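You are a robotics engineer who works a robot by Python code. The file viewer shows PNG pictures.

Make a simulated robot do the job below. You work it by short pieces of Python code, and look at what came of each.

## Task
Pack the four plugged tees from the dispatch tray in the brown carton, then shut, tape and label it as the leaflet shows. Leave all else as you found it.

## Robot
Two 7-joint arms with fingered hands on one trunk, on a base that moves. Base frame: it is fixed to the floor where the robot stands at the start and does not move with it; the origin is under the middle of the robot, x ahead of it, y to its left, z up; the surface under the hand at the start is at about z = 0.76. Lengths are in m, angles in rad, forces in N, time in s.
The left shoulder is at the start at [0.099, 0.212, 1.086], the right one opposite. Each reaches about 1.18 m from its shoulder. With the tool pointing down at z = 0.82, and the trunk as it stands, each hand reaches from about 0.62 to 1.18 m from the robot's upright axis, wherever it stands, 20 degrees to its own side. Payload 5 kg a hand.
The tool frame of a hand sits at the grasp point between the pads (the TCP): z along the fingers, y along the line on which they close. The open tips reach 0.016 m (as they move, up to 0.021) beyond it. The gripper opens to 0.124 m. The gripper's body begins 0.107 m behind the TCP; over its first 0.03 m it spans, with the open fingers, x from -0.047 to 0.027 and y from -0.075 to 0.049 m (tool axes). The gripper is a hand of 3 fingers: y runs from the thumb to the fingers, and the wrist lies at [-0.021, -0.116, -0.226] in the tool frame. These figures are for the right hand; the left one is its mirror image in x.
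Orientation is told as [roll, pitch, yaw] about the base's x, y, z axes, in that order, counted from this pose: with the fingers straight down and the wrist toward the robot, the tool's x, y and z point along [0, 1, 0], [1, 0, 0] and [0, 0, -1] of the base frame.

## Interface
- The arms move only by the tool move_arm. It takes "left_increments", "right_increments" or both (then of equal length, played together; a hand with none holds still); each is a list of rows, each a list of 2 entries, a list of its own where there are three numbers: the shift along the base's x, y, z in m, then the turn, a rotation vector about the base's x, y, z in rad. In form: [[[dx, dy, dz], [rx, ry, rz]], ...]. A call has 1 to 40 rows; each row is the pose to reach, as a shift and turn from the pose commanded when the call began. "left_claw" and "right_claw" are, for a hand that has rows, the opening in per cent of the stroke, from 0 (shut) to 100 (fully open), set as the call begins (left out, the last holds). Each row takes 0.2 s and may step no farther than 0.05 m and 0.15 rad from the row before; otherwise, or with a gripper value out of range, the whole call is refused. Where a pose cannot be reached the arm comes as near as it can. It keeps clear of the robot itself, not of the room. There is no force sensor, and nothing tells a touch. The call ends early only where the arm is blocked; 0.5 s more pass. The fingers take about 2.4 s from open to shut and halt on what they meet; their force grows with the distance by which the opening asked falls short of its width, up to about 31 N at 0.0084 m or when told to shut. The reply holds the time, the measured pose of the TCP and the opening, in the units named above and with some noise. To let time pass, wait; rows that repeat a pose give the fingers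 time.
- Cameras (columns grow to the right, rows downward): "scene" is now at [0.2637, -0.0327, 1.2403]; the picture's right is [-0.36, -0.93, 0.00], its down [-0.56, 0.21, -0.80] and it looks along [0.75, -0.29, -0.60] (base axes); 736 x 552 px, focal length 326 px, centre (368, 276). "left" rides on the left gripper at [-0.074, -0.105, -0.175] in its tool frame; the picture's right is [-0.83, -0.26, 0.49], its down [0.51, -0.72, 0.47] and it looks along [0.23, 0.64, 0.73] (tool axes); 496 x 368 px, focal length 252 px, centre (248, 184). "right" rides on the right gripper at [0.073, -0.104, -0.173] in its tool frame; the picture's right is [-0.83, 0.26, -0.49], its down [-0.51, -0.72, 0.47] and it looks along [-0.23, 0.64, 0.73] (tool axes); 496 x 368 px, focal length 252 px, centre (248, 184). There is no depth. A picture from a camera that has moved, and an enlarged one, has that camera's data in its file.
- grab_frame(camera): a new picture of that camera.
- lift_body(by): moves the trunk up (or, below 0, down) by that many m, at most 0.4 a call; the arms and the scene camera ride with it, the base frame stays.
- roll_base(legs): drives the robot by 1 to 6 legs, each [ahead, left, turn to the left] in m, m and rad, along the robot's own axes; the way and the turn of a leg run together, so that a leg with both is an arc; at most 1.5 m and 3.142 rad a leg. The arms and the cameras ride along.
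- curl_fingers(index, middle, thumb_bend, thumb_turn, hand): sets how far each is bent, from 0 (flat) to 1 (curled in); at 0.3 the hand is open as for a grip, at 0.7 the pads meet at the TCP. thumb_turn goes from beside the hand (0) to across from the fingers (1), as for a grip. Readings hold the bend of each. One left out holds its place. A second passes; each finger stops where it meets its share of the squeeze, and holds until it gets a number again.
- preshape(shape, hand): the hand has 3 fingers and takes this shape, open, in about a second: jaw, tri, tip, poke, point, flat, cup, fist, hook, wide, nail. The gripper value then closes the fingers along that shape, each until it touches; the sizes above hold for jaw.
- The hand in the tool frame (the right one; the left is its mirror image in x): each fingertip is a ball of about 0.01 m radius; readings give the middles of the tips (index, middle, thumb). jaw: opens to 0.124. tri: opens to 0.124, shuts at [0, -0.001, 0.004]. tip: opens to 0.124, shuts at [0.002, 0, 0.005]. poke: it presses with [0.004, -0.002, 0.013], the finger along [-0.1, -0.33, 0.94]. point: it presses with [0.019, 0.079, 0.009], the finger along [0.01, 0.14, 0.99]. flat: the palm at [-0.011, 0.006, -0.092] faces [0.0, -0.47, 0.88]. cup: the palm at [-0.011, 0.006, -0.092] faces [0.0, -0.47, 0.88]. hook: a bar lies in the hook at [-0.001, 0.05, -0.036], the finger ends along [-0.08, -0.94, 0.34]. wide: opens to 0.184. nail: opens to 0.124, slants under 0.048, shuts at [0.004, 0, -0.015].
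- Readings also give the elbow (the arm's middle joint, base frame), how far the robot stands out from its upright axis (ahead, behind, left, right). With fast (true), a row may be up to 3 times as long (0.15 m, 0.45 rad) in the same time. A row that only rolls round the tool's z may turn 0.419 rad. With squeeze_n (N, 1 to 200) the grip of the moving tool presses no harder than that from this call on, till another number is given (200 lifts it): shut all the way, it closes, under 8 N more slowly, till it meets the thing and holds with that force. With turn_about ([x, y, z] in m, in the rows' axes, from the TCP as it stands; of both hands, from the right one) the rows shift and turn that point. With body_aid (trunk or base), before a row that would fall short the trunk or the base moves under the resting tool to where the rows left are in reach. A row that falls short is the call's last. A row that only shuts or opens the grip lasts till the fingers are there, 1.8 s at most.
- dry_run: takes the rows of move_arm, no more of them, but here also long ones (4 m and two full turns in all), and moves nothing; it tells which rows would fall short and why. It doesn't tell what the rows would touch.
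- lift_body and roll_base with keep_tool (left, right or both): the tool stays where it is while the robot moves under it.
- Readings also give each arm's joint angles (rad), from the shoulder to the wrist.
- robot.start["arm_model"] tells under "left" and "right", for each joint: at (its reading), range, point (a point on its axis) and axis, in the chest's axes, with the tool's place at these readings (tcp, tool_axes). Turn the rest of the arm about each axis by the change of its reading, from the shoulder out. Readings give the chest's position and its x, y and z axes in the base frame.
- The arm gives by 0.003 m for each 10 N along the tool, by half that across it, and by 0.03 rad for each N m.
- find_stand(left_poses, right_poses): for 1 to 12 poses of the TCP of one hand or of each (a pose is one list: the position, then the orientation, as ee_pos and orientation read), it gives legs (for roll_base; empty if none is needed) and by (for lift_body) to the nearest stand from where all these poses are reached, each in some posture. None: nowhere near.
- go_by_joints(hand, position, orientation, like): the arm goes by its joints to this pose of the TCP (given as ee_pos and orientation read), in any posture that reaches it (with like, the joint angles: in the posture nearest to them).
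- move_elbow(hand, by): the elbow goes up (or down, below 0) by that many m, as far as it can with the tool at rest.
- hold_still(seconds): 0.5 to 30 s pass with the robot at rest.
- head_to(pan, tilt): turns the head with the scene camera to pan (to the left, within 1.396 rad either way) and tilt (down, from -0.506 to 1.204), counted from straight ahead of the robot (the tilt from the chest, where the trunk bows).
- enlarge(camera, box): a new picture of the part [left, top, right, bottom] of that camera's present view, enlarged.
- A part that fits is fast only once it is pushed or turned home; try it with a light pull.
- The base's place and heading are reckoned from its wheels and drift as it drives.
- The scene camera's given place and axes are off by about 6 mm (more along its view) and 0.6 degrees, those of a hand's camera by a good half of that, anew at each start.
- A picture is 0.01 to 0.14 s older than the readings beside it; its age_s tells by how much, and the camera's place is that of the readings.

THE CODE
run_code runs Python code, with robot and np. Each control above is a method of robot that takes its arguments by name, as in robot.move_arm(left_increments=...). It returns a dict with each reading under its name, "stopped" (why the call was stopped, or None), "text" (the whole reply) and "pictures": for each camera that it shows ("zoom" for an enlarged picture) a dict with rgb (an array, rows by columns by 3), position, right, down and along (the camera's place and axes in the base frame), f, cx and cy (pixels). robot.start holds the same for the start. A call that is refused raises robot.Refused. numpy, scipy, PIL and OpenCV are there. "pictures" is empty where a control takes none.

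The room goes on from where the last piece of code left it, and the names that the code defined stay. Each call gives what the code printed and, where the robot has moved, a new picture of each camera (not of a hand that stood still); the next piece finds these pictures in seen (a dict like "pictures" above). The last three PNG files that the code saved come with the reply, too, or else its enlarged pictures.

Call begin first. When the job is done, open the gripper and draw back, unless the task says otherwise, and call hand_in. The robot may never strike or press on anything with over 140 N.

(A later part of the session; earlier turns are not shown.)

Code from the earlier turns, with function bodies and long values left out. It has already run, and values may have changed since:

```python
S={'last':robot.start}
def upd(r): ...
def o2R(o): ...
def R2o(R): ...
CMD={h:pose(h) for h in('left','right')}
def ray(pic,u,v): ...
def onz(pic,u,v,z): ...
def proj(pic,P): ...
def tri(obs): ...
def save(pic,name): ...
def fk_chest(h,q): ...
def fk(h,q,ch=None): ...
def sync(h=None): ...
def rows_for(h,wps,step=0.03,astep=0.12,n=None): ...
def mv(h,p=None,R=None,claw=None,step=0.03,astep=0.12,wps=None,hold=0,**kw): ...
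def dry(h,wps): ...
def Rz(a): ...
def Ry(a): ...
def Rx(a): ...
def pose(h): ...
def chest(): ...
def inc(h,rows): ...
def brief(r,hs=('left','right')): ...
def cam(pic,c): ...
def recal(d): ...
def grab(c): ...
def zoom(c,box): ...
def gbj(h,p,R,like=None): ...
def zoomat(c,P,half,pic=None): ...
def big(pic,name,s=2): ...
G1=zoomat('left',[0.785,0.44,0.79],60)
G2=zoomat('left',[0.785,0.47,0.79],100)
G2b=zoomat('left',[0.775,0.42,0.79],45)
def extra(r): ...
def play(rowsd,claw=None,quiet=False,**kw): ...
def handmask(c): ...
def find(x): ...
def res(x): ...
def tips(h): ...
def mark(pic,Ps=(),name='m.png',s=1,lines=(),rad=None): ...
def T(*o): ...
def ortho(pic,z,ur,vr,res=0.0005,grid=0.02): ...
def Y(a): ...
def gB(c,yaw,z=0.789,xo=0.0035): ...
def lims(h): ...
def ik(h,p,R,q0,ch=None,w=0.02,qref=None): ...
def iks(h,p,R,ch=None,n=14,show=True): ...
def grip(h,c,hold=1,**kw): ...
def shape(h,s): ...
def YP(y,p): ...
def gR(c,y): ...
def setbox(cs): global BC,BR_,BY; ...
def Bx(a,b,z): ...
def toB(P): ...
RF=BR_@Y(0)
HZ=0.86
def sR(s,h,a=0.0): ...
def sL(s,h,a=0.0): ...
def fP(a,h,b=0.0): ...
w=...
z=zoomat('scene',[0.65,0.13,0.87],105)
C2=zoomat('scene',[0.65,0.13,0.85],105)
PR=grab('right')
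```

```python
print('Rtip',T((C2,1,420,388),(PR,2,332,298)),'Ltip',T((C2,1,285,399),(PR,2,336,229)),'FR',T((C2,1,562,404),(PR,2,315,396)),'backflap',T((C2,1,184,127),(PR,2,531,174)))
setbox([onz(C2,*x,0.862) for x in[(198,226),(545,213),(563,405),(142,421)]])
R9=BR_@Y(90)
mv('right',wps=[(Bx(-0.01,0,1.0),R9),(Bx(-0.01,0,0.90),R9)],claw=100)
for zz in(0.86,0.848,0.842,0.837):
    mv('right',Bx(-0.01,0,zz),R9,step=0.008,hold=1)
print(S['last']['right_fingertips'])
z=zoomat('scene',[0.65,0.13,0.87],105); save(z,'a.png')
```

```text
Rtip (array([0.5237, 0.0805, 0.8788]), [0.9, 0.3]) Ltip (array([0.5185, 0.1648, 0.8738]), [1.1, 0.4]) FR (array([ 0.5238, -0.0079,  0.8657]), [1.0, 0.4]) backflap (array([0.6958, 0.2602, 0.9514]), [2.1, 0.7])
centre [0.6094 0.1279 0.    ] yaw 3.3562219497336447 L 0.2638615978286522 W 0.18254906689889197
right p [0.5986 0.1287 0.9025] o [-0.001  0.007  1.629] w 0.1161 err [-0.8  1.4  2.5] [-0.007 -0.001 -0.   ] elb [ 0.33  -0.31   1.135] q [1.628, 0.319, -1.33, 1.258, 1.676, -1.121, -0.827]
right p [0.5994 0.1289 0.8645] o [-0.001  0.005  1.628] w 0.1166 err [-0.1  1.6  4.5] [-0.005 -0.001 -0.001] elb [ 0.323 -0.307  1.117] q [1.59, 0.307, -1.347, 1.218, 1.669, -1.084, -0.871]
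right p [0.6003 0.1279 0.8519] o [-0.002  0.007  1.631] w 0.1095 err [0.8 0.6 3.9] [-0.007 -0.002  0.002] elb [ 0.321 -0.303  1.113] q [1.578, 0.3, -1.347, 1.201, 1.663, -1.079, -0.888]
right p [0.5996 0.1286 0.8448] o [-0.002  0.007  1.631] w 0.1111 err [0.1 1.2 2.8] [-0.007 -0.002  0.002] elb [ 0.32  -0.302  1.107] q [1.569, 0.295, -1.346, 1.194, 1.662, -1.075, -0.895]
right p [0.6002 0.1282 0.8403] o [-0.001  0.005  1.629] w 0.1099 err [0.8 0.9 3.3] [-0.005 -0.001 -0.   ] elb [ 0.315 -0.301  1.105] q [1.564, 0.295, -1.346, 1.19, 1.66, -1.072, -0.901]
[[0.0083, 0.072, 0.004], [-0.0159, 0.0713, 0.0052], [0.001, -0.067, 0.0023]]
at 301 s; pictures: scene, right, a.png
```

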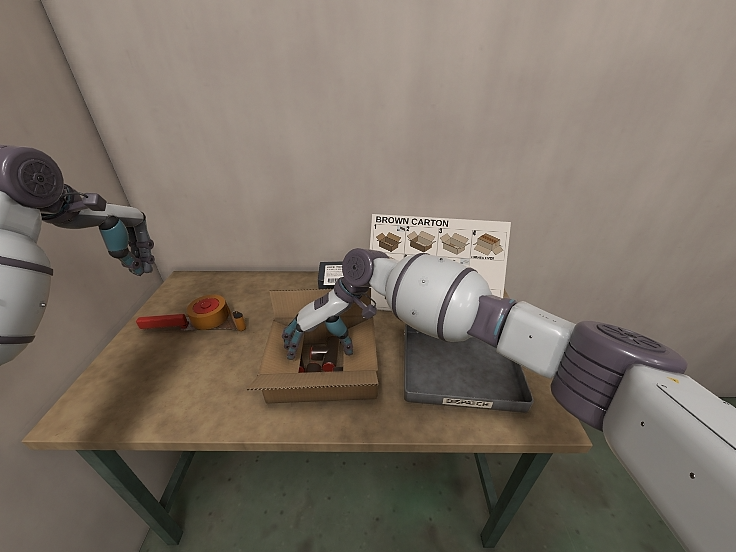

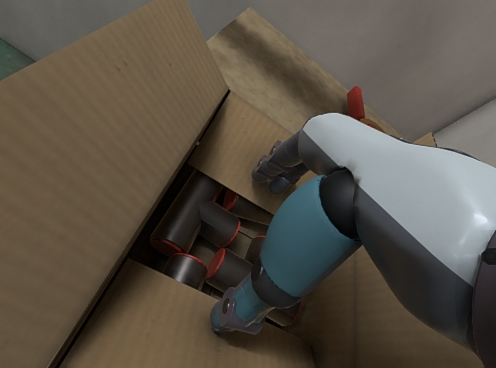

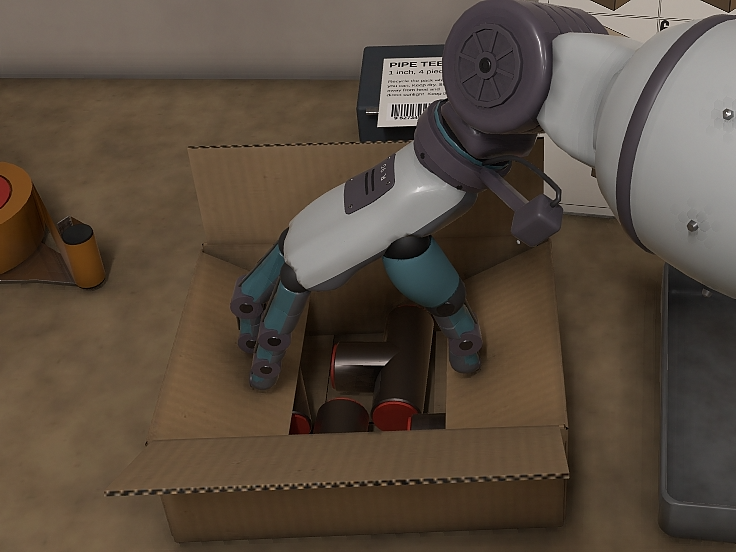

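```python
for zz in(0.832,0.828,0.824,0.820):
    mv('right',Bx(-0.01,-0.002,zz),R9,step=0.008,hold=1); print(S['last']['right_fingertips'])
    if pose('right')[0][2]-zz>0.0055: break
upd(robot.hold_still(seconds=3))
z=zoomat('scene',[0.65,0.13,0.87],105); save(z,'c.png')
mv('right',wps=[(Bx(-0.01,0,0.90),R9),(Bx(-0.01,0,1.0),R9),([0.58,-0.12,1.05],Y(70))],step=0.02)
C2=zoomat('scene',[0.65,0.13,0.85],105); save(C2,'a.png')
PR=grab('right'); big(PR,'b.png',2)
```

```text
right p [0.6002 0.1272 0.8367] o [-0.005 -0.001  1.631] w 0.1131 err [0.6 1.8 4.7] [ 0.001 -0.005  0.002] elb [ 0.319 -0.303  1.104] q [1.566, 0.3, -1.358, 1.189, 1.676, -1.056, -0.911]
[[0.0083, 0.072, 0.004], [-0.0149, 0.0722, 0.0051], [0.0011, -0.0662, 0.0032]]
right p [0.5991 0.128  0.8353] o [-0.006 -0.012  1.629] w 0.1106 err [-0.4  2.7  7.3] [ 0.012 -0.005 -0.   ] elb [ 0.318 -0.306  1.104] q [1.559, 0.302, -1.353, 1.189, 1.677, -1.049, -0.918]
[[0.0083, 0.072, 0.004], [-0.016, 0.072, 0.0046], [0.0014, -0.0673, 0.0028]]
right p [ 0.5809 -0.1191  1.0533] o [-0.003 -0.003  1.222] w 0.1174 err [0.9 0.9 3.3] [ 0.002 -0.004  0.   ] elb [ 0.231 -0.523  1.209] q [1.735, 0.827, -1.244, 1.658, 1.693, -1.141, -0.461]
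at 314 s; pictures: scene, right, c.png, a.png, b.png
```

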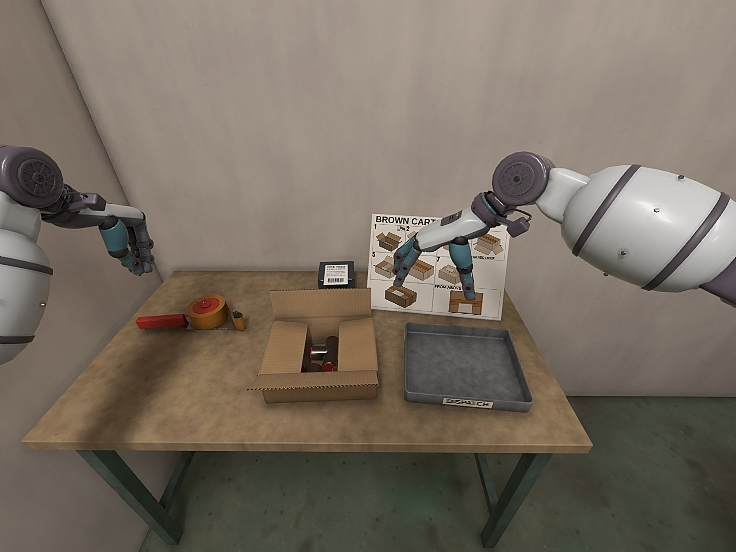

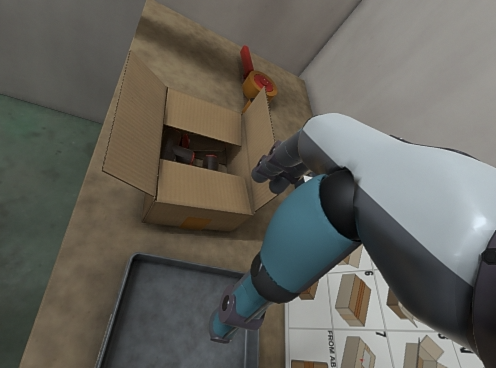

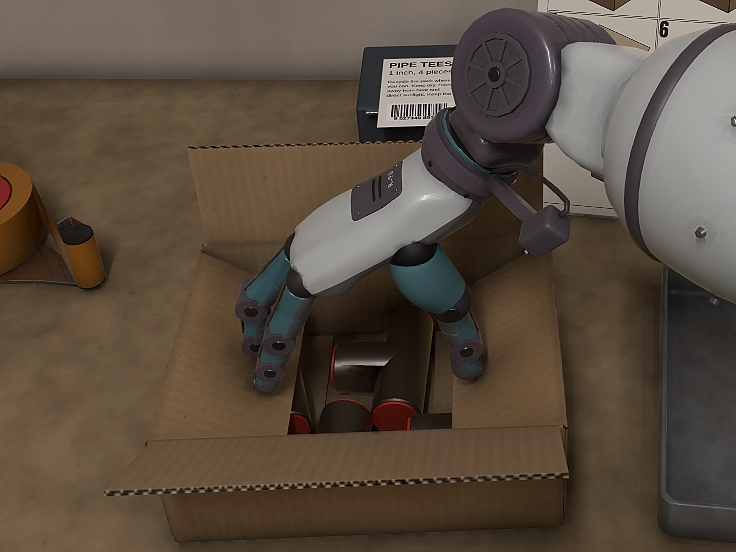

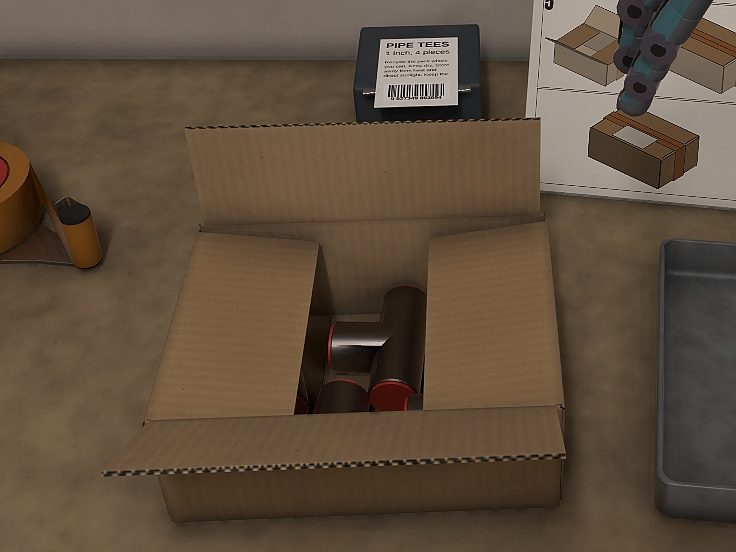

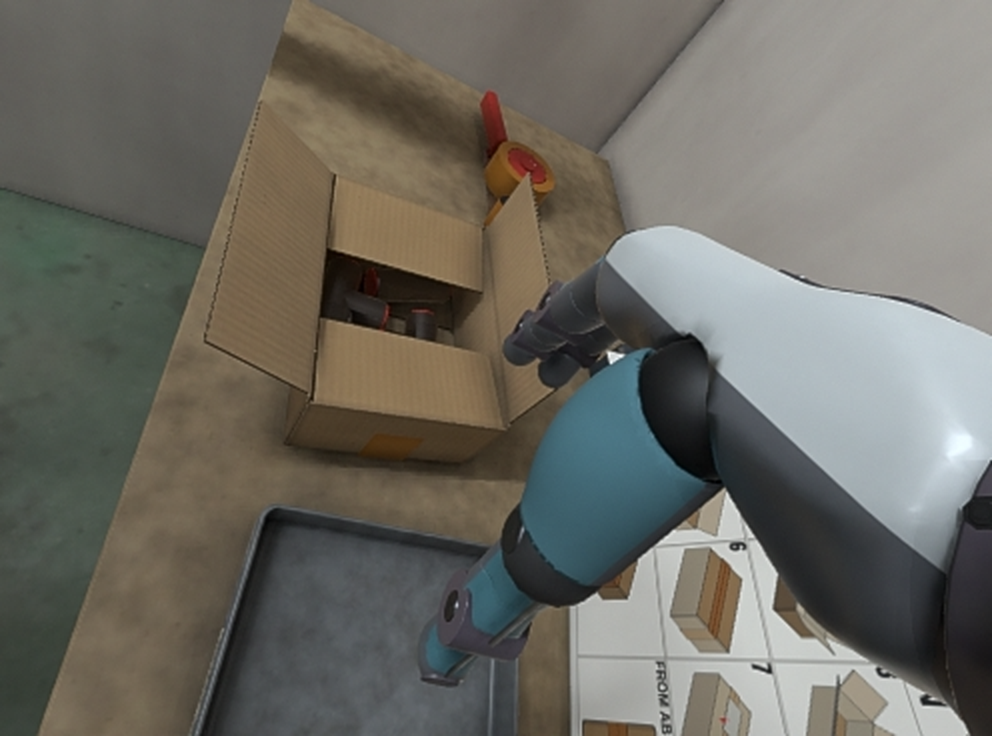

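```python
RF=BR_@Y(0)
w=[(fP(0.135,0.15),RF),(fP(0.135,0.062),RF),(fP(0.10,0.064),RF),(fP(0.07,0.064),RF),(fP(0.04,0.05),RF),(fP(0.028,0.03),RF),(fP(0.028,0.019),RF)]
mv('right',wps=[([0.66,0.02,1.05],RF)]+w[:2],claw=65,hold=1)
if S['ok']: mv('right',wps=w[2:5],step=0.008)
z=zoomat('scene',[0.65,0.13,0.87],105); save(z,'a.png')
if S['ok']: mv('right',wps=w[5:],step=0.006,hold=2)
z=zoomat('scene',[0.65,0.13,0.87],105); save(z,'b.png')
```

```text
right p [0.694  0.1329 0.9288] o [-0.004  0.004  0.054] w 0.0795 err [-0.3 -0.   1.8] [-0.004  0.004 -0.005] elb [ 0.345 -0.27   1.172] q [1.73, 0.232, -1.475, 1.326, 0.756, -1.246, 1.14]
right p [0.6013 0.1275 0.9174] o [-0.004 -0.005  0.054] w 0.0799 err [1.9 0.2 2.4] [-0.004 -0.005 -0.005] elb [ 0.332 -0.314  1.161] q [1.696, 0.33, -1.511, 1.627, 0.682, -1.365, 1.316]
right p [0.5873 0.1253 0.8875] o [-0.004 -0.005  0.054] w 0.0797 err [-0.1 -1.3  3.5] [-0.004 -0.005 -0.005] elb [ 0.33  -0.318  1.143] q [1.667, 0.337, -1.539, 1.644, 0.642, -1.349, 1.349]
at 326 s; pictures: scene, right, a.png, b.png
```

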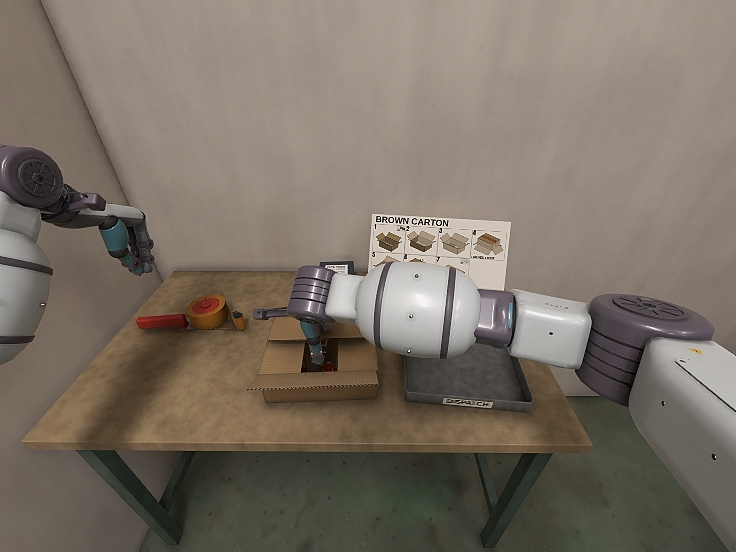

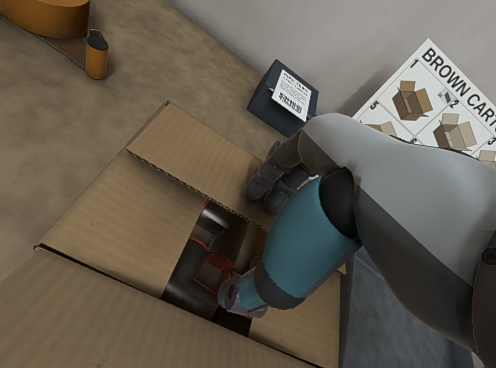

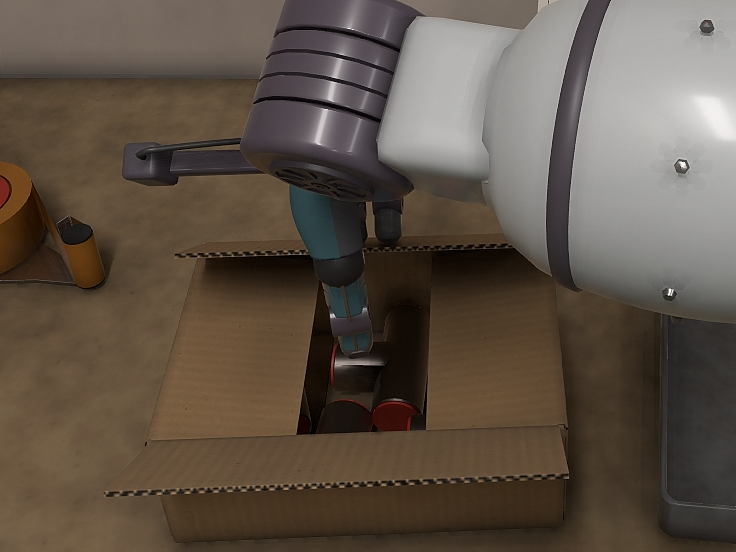

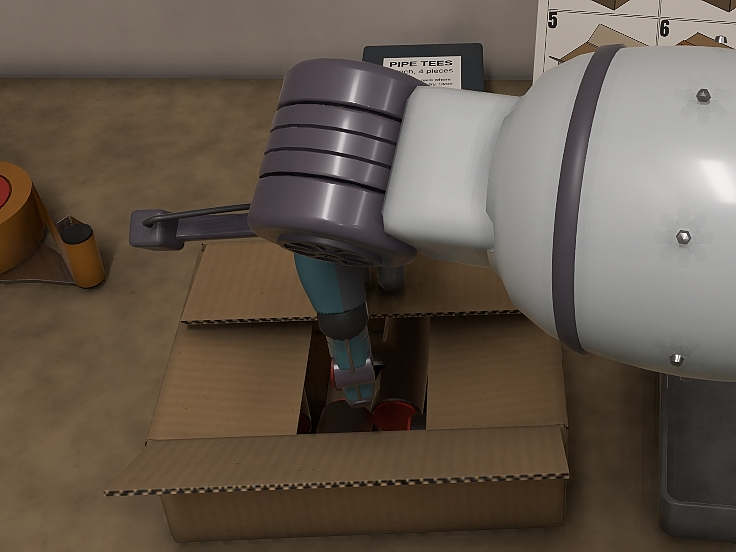

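```python
for h in(0.015,0.012,0.009,0.006,0.003):
    mv('right',fP(0.028,h),RF,step=0.006,hold=1)
    if pose('right')[0][2]-CMD['right'][0][2]>0.0065: break
print(tips('right'))
upd(robot.hold_still(seconds=3))
mv('right',wps=[(fP(0.035,0.05),RF),(fP(0.035,0.14),RF),([0.58,-0.12,1.05],Y(70))],step=0.02)
C2=zoomat('scene',[0.65,0.13,0.85],105); save(C2,'a.png')
PR=grab('right'); big(PR,'b.png',2)
```

```text
right p [0.5881 0.127  0.8823] o [-0.004 -0.003  0.054] w 0.0798 err [0.7 0.3 2.3] [-0.004 -0.003 -0.005] elb [ 0.329 -0.317  1.14 ] q [1.662, 0.335, -1.541, 1.639, 0.639, -1.346, 1.349]
right p [0.588  0.127  0.8808] o [-0.004 -0.005  0.054] w 0.0798 err [0.5 0.4 3.8] [-0.004 -0.005 -0.005] elb [ 0.329 -0.317  1.141] q [1.656, 0.335, -1.541, 1.635, 0.634, -1.342, 1.351]
right p [0.5878 0.1272 0.8803] o [-0.003 -0.01   0.054] w 0.0798 err [0.3 0.6 6.3] [-0.002 -0.01  -0.005] elb [ 0.327 -0.319  1.138] q [1.655, 0.335, -1.543, 1.637, 0.625, -1.342, 1.354]
right p [0.5881 0.1276 0.8786] o [-0.004 -0.019  0.05 ] w 0.0797 err [0.6 0.9 7.6] [-0.003 -0.019 -0.009] elb [ 0.328 -0.317  1.136] q [1.653, 0.333, -1.545, 1.637, 0.614, -1.344, 1.361]
[[0.6377 0.138  0.8747]
 [0.6376 0.114  0.8751]
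 [0.5375 0.1248 0.8735]]
right p [ 0.5803 -0.1201  1.0513] o [-0.002 -0.001  1.223] w 0.0802 err [ 0.3 -0.1  1.3] [ 0.    -0.002  0.001] elb [ 0.232 -0.525  1.224] q [1.772, 0.834, -1.295, 1.658, 1.719, -1.119, -0.464]
at 336 s; pictures: scene, right, a.png, b.png
```

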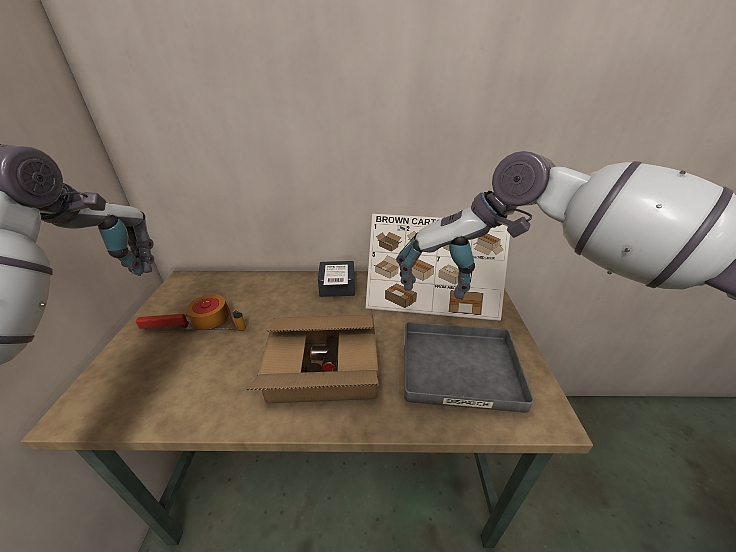

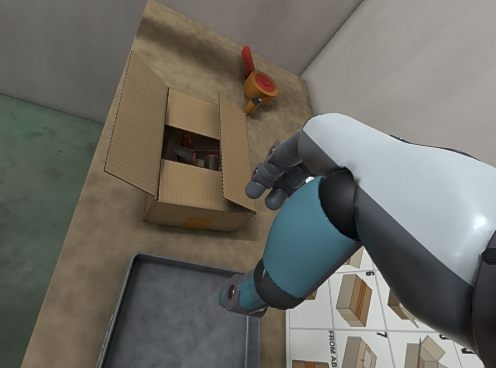

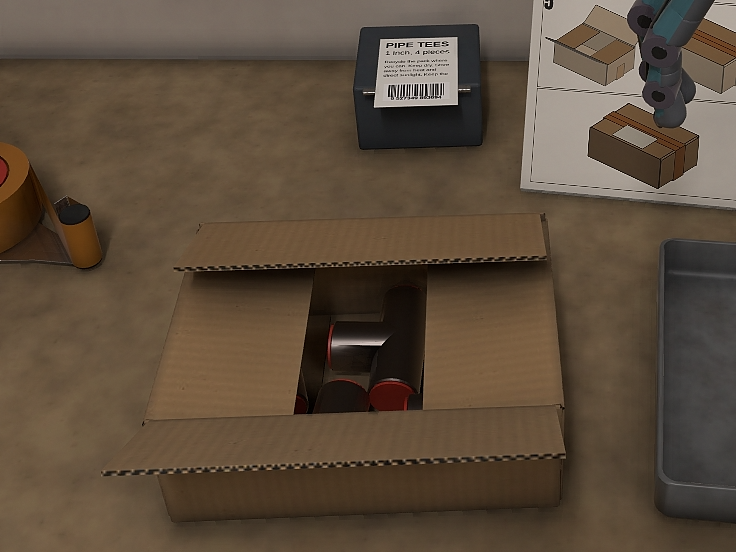

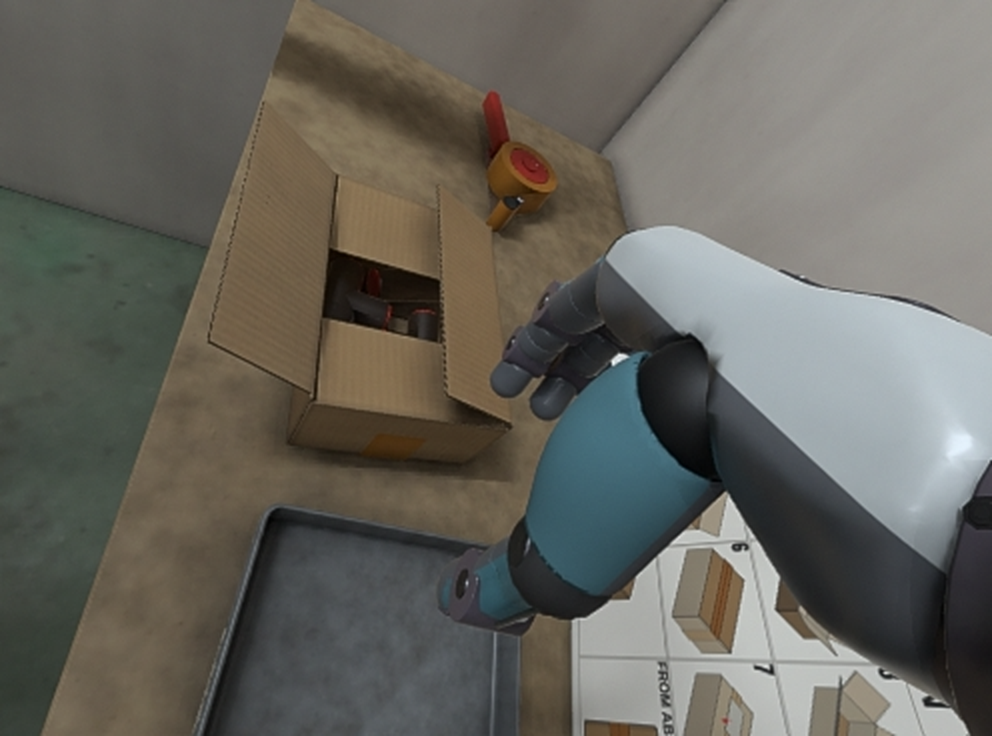

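```python
print('backflap tip',T((C2,1,174,268),(PR,2,439,185)),T((C2,1,550,258),(PR,2,446,395)))
def tP(a,h,b=0.0): return Bx(a+0.051,b,HZ+h+0.004)
w=[(tP(-0.195,0.15),RF),(tP(-0.192,0.04),RF),(tP(-0.15,0.048),RF),(tP(-0.11,0.066),RF),(tP(-0.07,0.068),RF),(tP(-0.048,0.055),RF),(tP(-0.042,0.035),RF),(tP(-0.045,0.018),RF)]
print(dry('right',w))
mv('right',wps=[([0.48,0.05,1.05],RF)]+w[:2],claw=65,hold=1)
if S['ok']: mv('right',wps=w[2:5],step=0.008)
z=zoomat('scene',[0.62,0.13,0.87],105); save(z,'a.png')
```

```text
backflap tip (array([0.6113, 0.2551, 0.8971]), [0.2, 0.1]) (array([ 0.6213, -0.0008,  0.8994]), [1.4, 0.6])
every row is in reach
right fingertips at the last pose, as now bent (base frame): [[0.679, -0.035, 0.878], [0.674, -0.06, 0.878], [0.578, -0.024, 0.879]]
right p [0.4693 0.122  0.9046] o [-0.001  0.002  0.057] w 0.0802 err [0.6 2.4 0.6] [-0.001  0.002 -0.002] elb [ 0.322 -0.351  1.151] q [1.679, 0.401, -1.592, 1.957, 0.625, -1.52, 1.539]
right p [0.5908 0.1276 0.9331] o [-0.001  0.002  0.057] w 0.0811 err [0.3 0.8 1.1] [-0.001  0.002 -0.002] elb [ 0.336 -0.318  1.178] q [1.738, 0.342, -1.539, 1.663, 0.723, -1.374, 1.346]
at 344 s; pictures: scene, right, a.png
```

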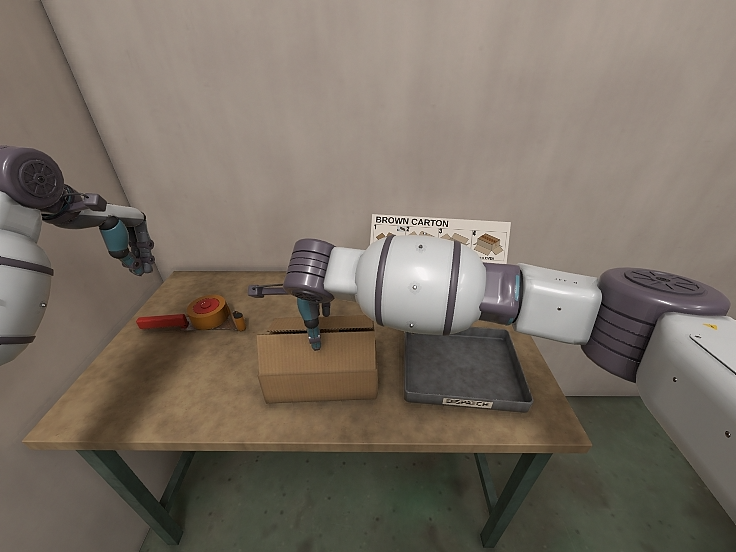

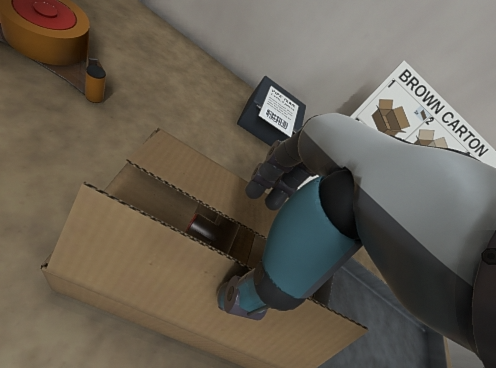

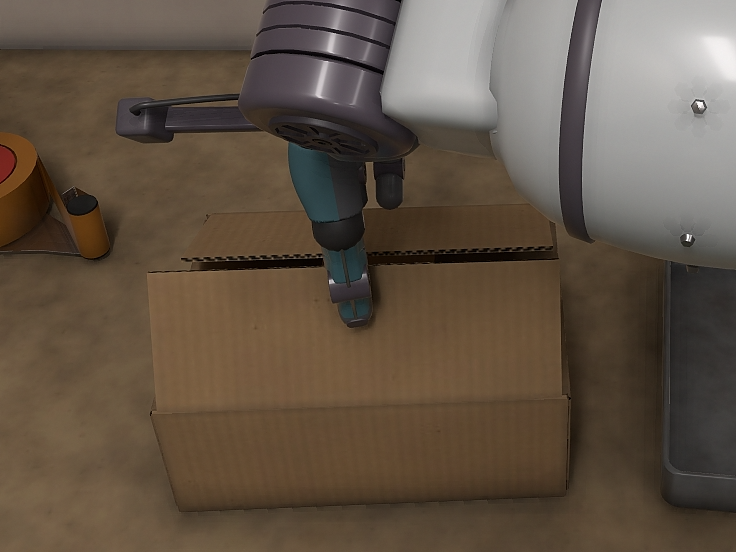

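```python
mv('right',wps=[(tP(-0.05,0.055),RF),(tP(-0.047,0.035),RF),(tP(-0.049,0.02),RF)],step=0.006)
for zz in(0.879,0.876,0.873):
    mv('right',Bx(0.001,0,zz),RF,step=0.006,hold=1)
    if pose('right')[0][2]-zz>0.0055: break
print(tips('right'))
upd(robot.hold_still(seconds=4))
z=zoomat('scene',[0.62,0.13,0.87],105); save(z,'a.png'); PR=grab('right'); big(PR,'b.png',2)
```

```text
right p [0.6124 0.1282 0.8895] o [0.001 0.003 0.055] w 0.0796 err [1.  0.1 5.5] [ 0.001  0.003 -0.004] elb [ 0.338 -0.311  1.157] q [1.7, 0.318, -1.559, 1.569, 0.689, -1.3, 1.325]
right p [0.6123 0.1285 0.8867] o [0.001 0.003 0.055] w 0.0799 err [1.9 0.6 7.7] [ 0.001  0.003 -0.004] elb [ 0.332 -0.308  1.156] q [1.695, 0.316, -1.559, 1.567, 0.684, -1.297, 1.325]
[[0.6608 0.1406 0.8821]
 [0.6636 0.115  0.8817]
 [0.5604 0.1253 0.8838]]
at 352 s; pictures: scene, right, a.png, b.png
```

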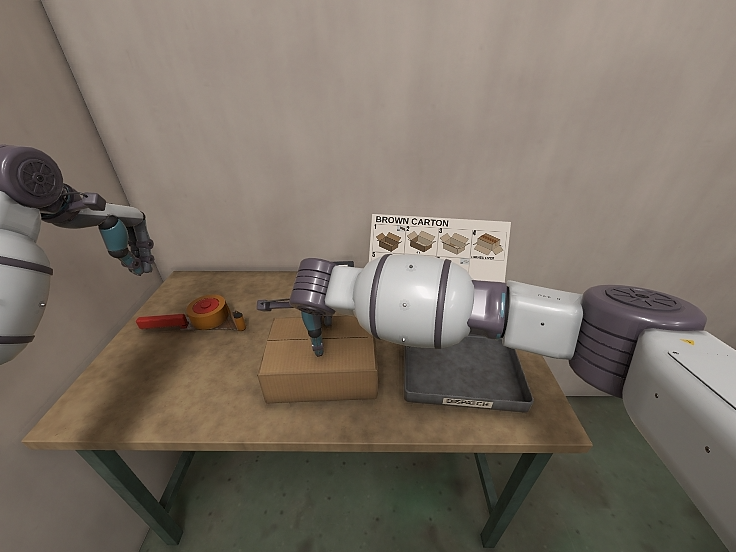

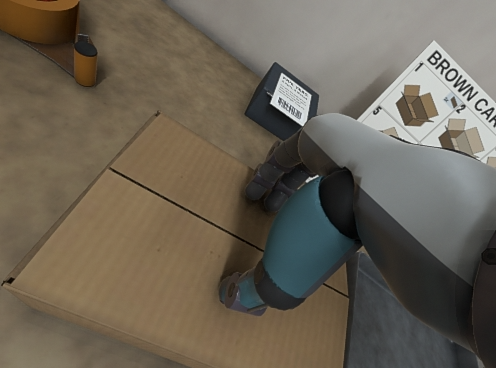

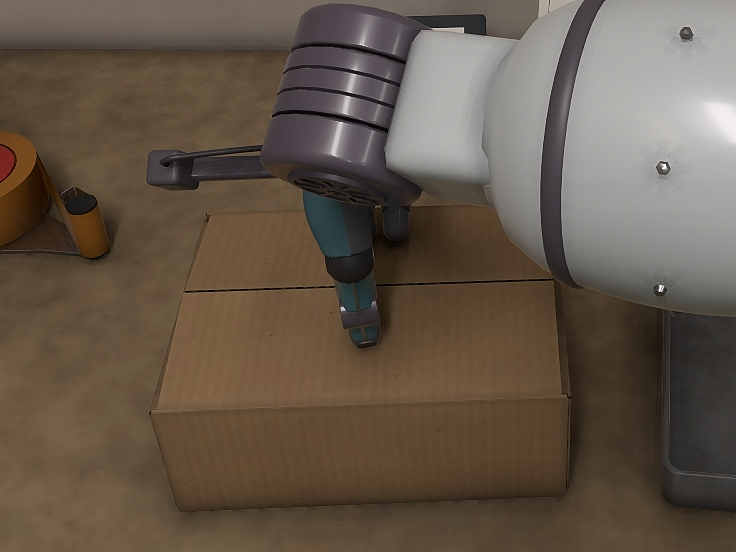

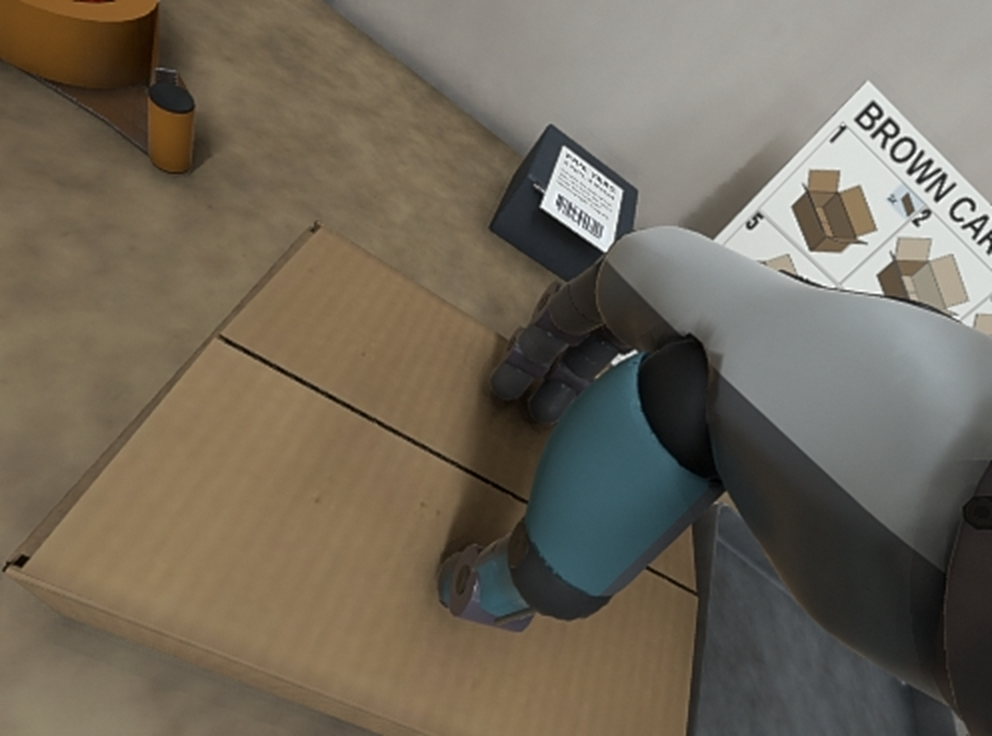

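```python
print('seam L',T((z,1,184,292),(PR,2,220,337)),'R',T((z,1,553,281),(PR,2,697,594)))
print('BL',T((z,1,207,214),(PR,2,317,224)),'FL',T((z,1,150,412),(PR,2,5,567)))
mv('right',Bx(0.001,0,0.895),RF,step=0.006)
mv('right',Bx(0.001,0,0.895),RF,claw=25,hold=3)
for zz in(0.885,0.880,0.876,0.872,0.869,0.866):
    mv('right',Bx(0.001,0,zz),RF,step=0.006,hold=1)
    if pose('right')[0][2]-zz>0.009: break
print(tips('right'))
upd(robot.hold_still(seconds=10))
brief({},['right'])
z=zoomat('scene',[0.62,0.13,0.87],105); save(z,'a.png'); PR=grab('right'); big(PR,'b.png',2)
```

```text
seam L (array([0.6015, 0.2537, 0.8744]), [1.6, 1.6]) R (array([0.6151, 0.001 , 0.8739]), [1.2, 0.8])
BL (array([0.6815, 0.2583, 0.8741]), [0.4, 0.3]) FL (array([0.5099, 0.2536, 0.8623]), [1.0, 1.3])
right p [0.6106 0.1288 0.8962] o [-0.     0.003  0.056] w 0.0784 err [0.2 0.8 1.2] [-0.     0.003 -0.003] elb [ 0.335 -0.309  1.163] q [1.709, 0.319, -1.562, 1.58, 0.695, -1.306, 1.33]
right p [0.6139 0.128  0.8984] o [ 0.001 -0.003  0.054] w 0.0223 err [3.5 0.1 3.4] [ 0.001 -0.003 -0.005] elb [ 0.336 -0.307  1.165] q [1.71, 0.319, -1.559, 1.576, 0.693, -1.304, 1.328]
right p [0.6107 0.1292 0.8881] o [0.    0.    0.056] w 0.0287 err [0.3 1.3 3.1] [ 0.     0.    -0.003] elb [ 0.335 -0.311  1.159] q [1.698, 0.318, -1.564, 1.573, 0.684, -1.299, 1.33]
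right p [0.6119 0.1278 0.8838] o [0.001 0.002 0.056] w 0.0305 err [ 1.5 -0.2  3.8] [ 0.001  0.002 -0.003] elb [ 0.335 -0.309  1.153] q [1.691, 0.316, -1.564, 1.567, 0.679, -1.293, 1.332]
right p [0.611  0.1288 0.8797] o [0.001 0.    0.056] w 0.0307 err [0.6 0.8 3.7] [ 0.001  0.    -0.003] elb [ 0.333 -0.31   1.153] q [1.686, 0.316, -1.566, 1.564, 0.672, -1.288, 1.332]
right p [0.611  0.1289 0.8795] o [ 0.004 -0.003  0.056] w 0.0309 err [0.6 0.9 7.5] [ 0.004 -0.003 -0.003] elb [ 0.333 -0.31   1.15 ] q [1.682, 0.314, -1.564, 1.562, 0.667, -1.286, 1.333]
right p [0.6114 0.1291 0.8797] o [ 0.006 -0.001  0.053] w 0.0297 err [ 0.9  1.1 10.7] [ 0.006 -0.001 -0.006] elb [ 0.335 -0.307  1.148] q [1.682, 0.314, -1.562, 1.56, 0.667, -1.285, 1.332]
[[0.6335 0.138  0.875 ]
 [0.6355 0.1144 0.8746]
 [0.5887 0.1281 0.8767]]
right p [0.6114 0.1291 0.8797] o [ 0.007 -0.002  0.057] w 0.0297 err [ 0.9  1.1 10.7] [ 0.007 -0.002 -0.002] elb [ 0.335 -0.309  1.151] q [1.681, 0.316, -1.562, 1.562, 0.667, -1.283, 1.332]
at 367 s; pictures: scene, right, a.png, b.png
```

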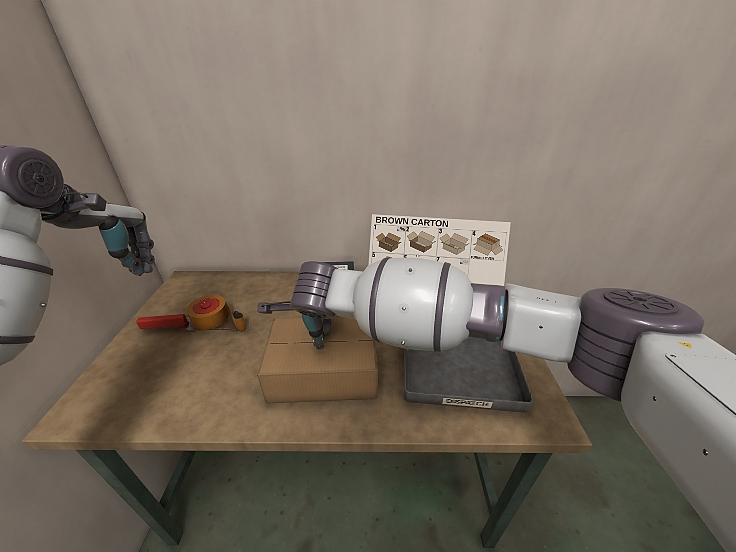

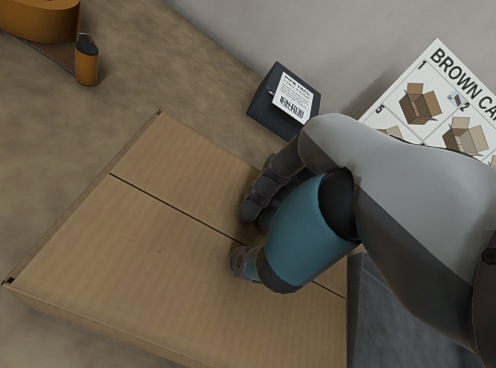

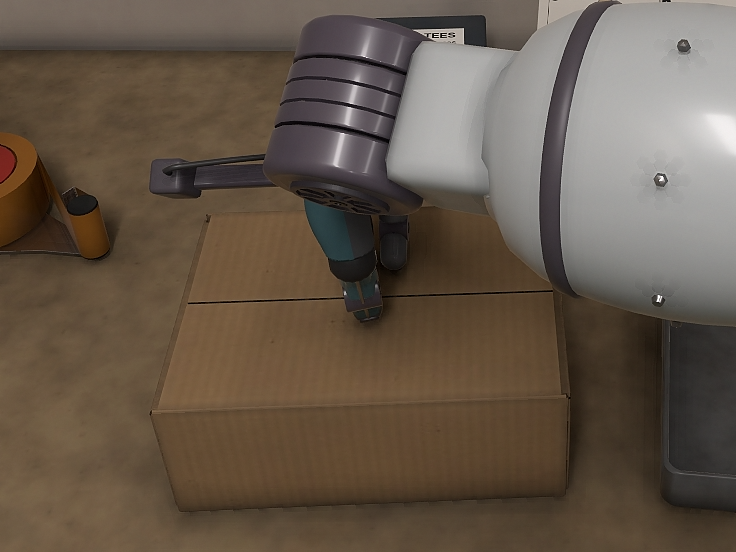

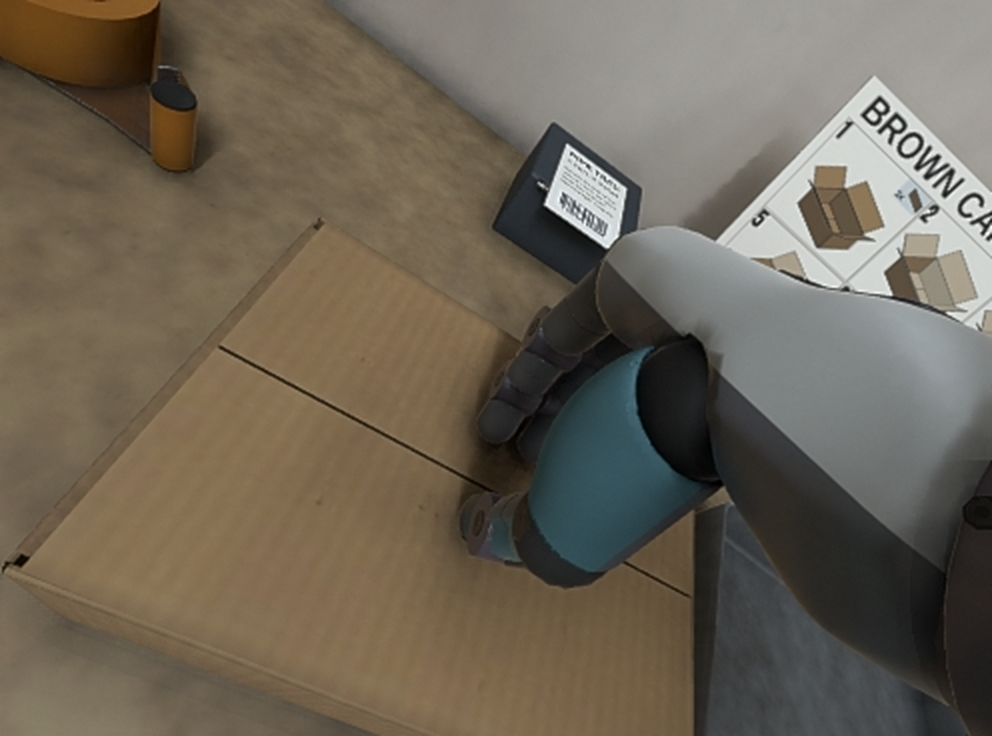

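```python
print('seam L',T((z,1,188,303),(PR,2,219,347)),'R',T((z,1,552,291),(PR,2,690,596)))
ZC,PC=z,PR
mv('right',wps=[(Bx(0.001,0,0.93),RF),(Bx(0.0,0,1.0),RF),([0.58,-0.20,1.05],Y(60))],step=0.015)
C2=zoomat('scene',[0.65,0.13,0.85],105); save(C2,'a.png')
mv('left',[0.76,0.66,1.02],Y(0),claw=0)
GA=grab('left')
GB=zoomat('left',[0.78,0.55,0.79],130); big(GB,'b.png',2)
GS=zoomat('scene',[0.78,0.55,0.79],65); save(GS,'c.png')
```

```text
seam L (array([0.5995, 0.2527, 0.866 ]), [0.8, 0.7]) R (array([0.6156, 0.0016, 0.8627]), [0.0, 0.0])
right p [ 0.5795 -0.2     1.0519] o [-0.001  0.004  1.041] w 0.0308 err [-0.5 -0.   1.9] [-0.004  0.001 -0.006] elb [ 0.185 -0.573  1.236] q [1.799, 0.974, -1.34, 1.698, 1.703, -1.059, -0.374]
left p [0.7608 0.6603 1.0218] o [-0.005  0.002  0.   ] w 0.0 err [0.8 0.3 1.8] [-0.005  0.002  0.   ] elb [0.255 0.503 1.154] q [1.55, 0.613, -0.145, 0.686, 0.649, -1.269, -0.405]
at 377 s; pictures: scene, right, left, a.png, b.png, c.png
```

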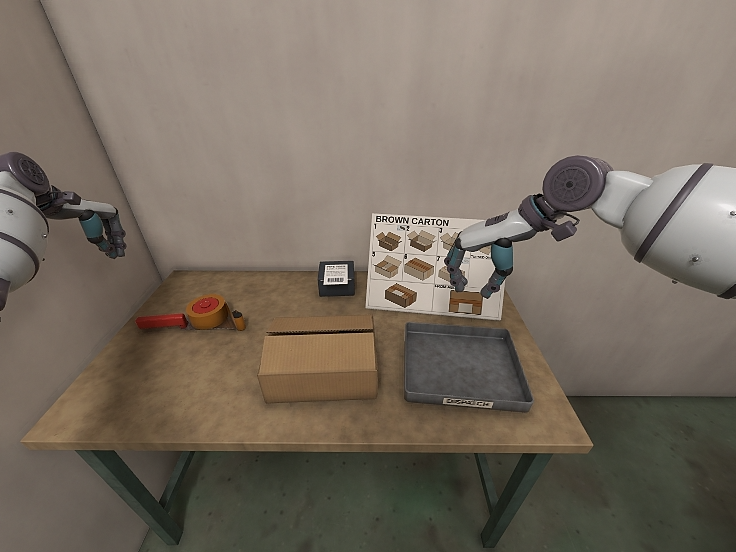

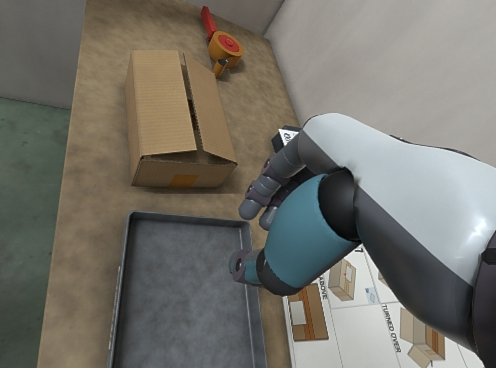

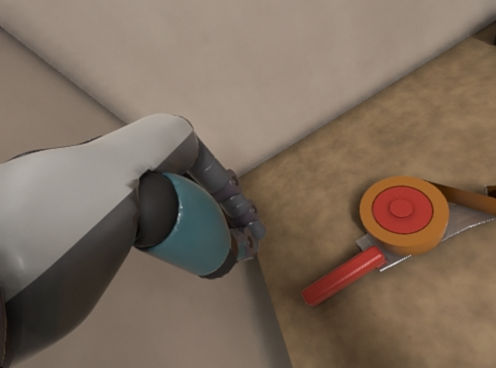

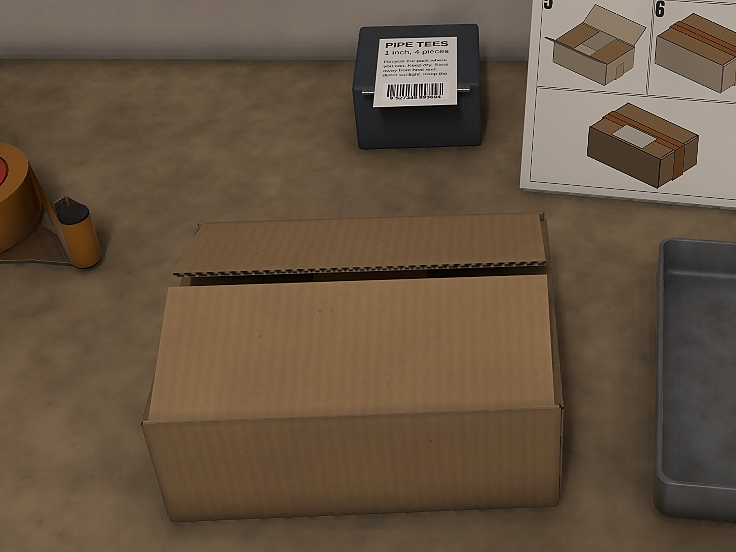

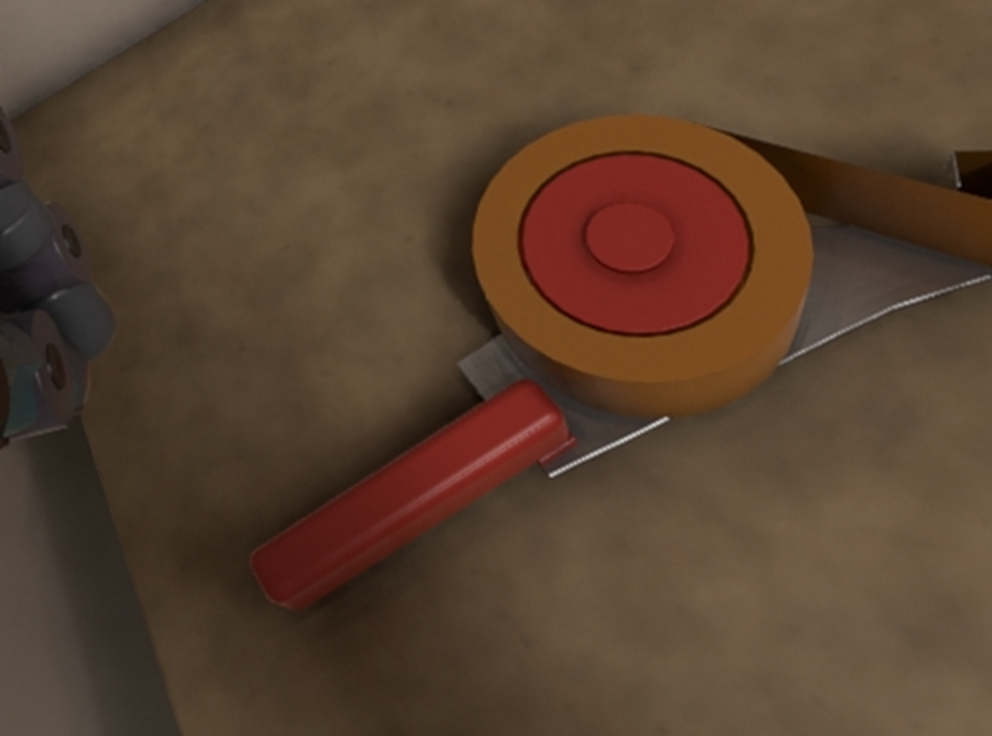

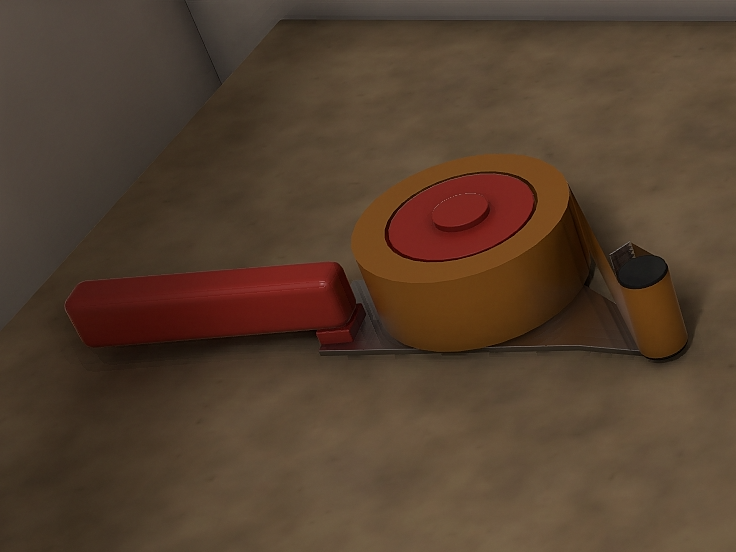

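```python
print('hub',T((GS,1,461,210),(GB,2,630,237),(G2,2,320,341),(G1,2,133,410)))
print('roller',T((GS,1,643,271),(G2,2,922,305),(G1,2,792,277)))
print('blade tip',T((GS,1,629,243),(G2,2,767,239),(G1,2,645,230),(G2b,2,594,201)))
print('blade base',T((GS,1,609,256),(G2b,2,603,327),(G1,2,638,289)))
print('plate corner',T((GS,1,320,350),(GB,2,551,476)))
print('plate kink',T((GS,1,583,346),(G2,2,698,452),(G1,2,617,540),(GB,2,893,308)))
print('block corner',T((GS,1,351,329),(GB,2,574,440)))
ortho(G2,0.815,(0.72,0.90),(0.38,0.62),0.00025,0.01).save('a.png')
ortho(GB,0.806,(0.72,0.90),(0.50,0.74),0.00025,0.01).save('b.png')
ortho(GS,0.806,(0.72,0.90),(0.50,0.74),0.00025,0.01).save('c.png')
```

```text
hub (array([0.8039, 0.5035, 0.8173]), [0.6, 0.4, 0.4, 0.4])
roller (array([0.7583, 0.3911, 0.8152]), [0.4, 1.3, 1.1])
blade tip (array([0.7824, 0.406 , 0.8143]), [1.7, 0.4, 1.8, 0.9])
blade base (array([0.7716, 0.413 , 0.8145]), [1.3, 1.1, 2.3])
plate corner (array([0.7528, 0.5717, 0.7638]), [0.2, 0.1])
plate kink (array([0.7588, 0.437 , 0.7611]), [3.4, 3.8, 1.7, 1.1])
block corner (array([0.76  , 0.5569, 0.7715]), [1.8, 1.1])
at 377 s; pictures: a.png, b.png, c.png
```

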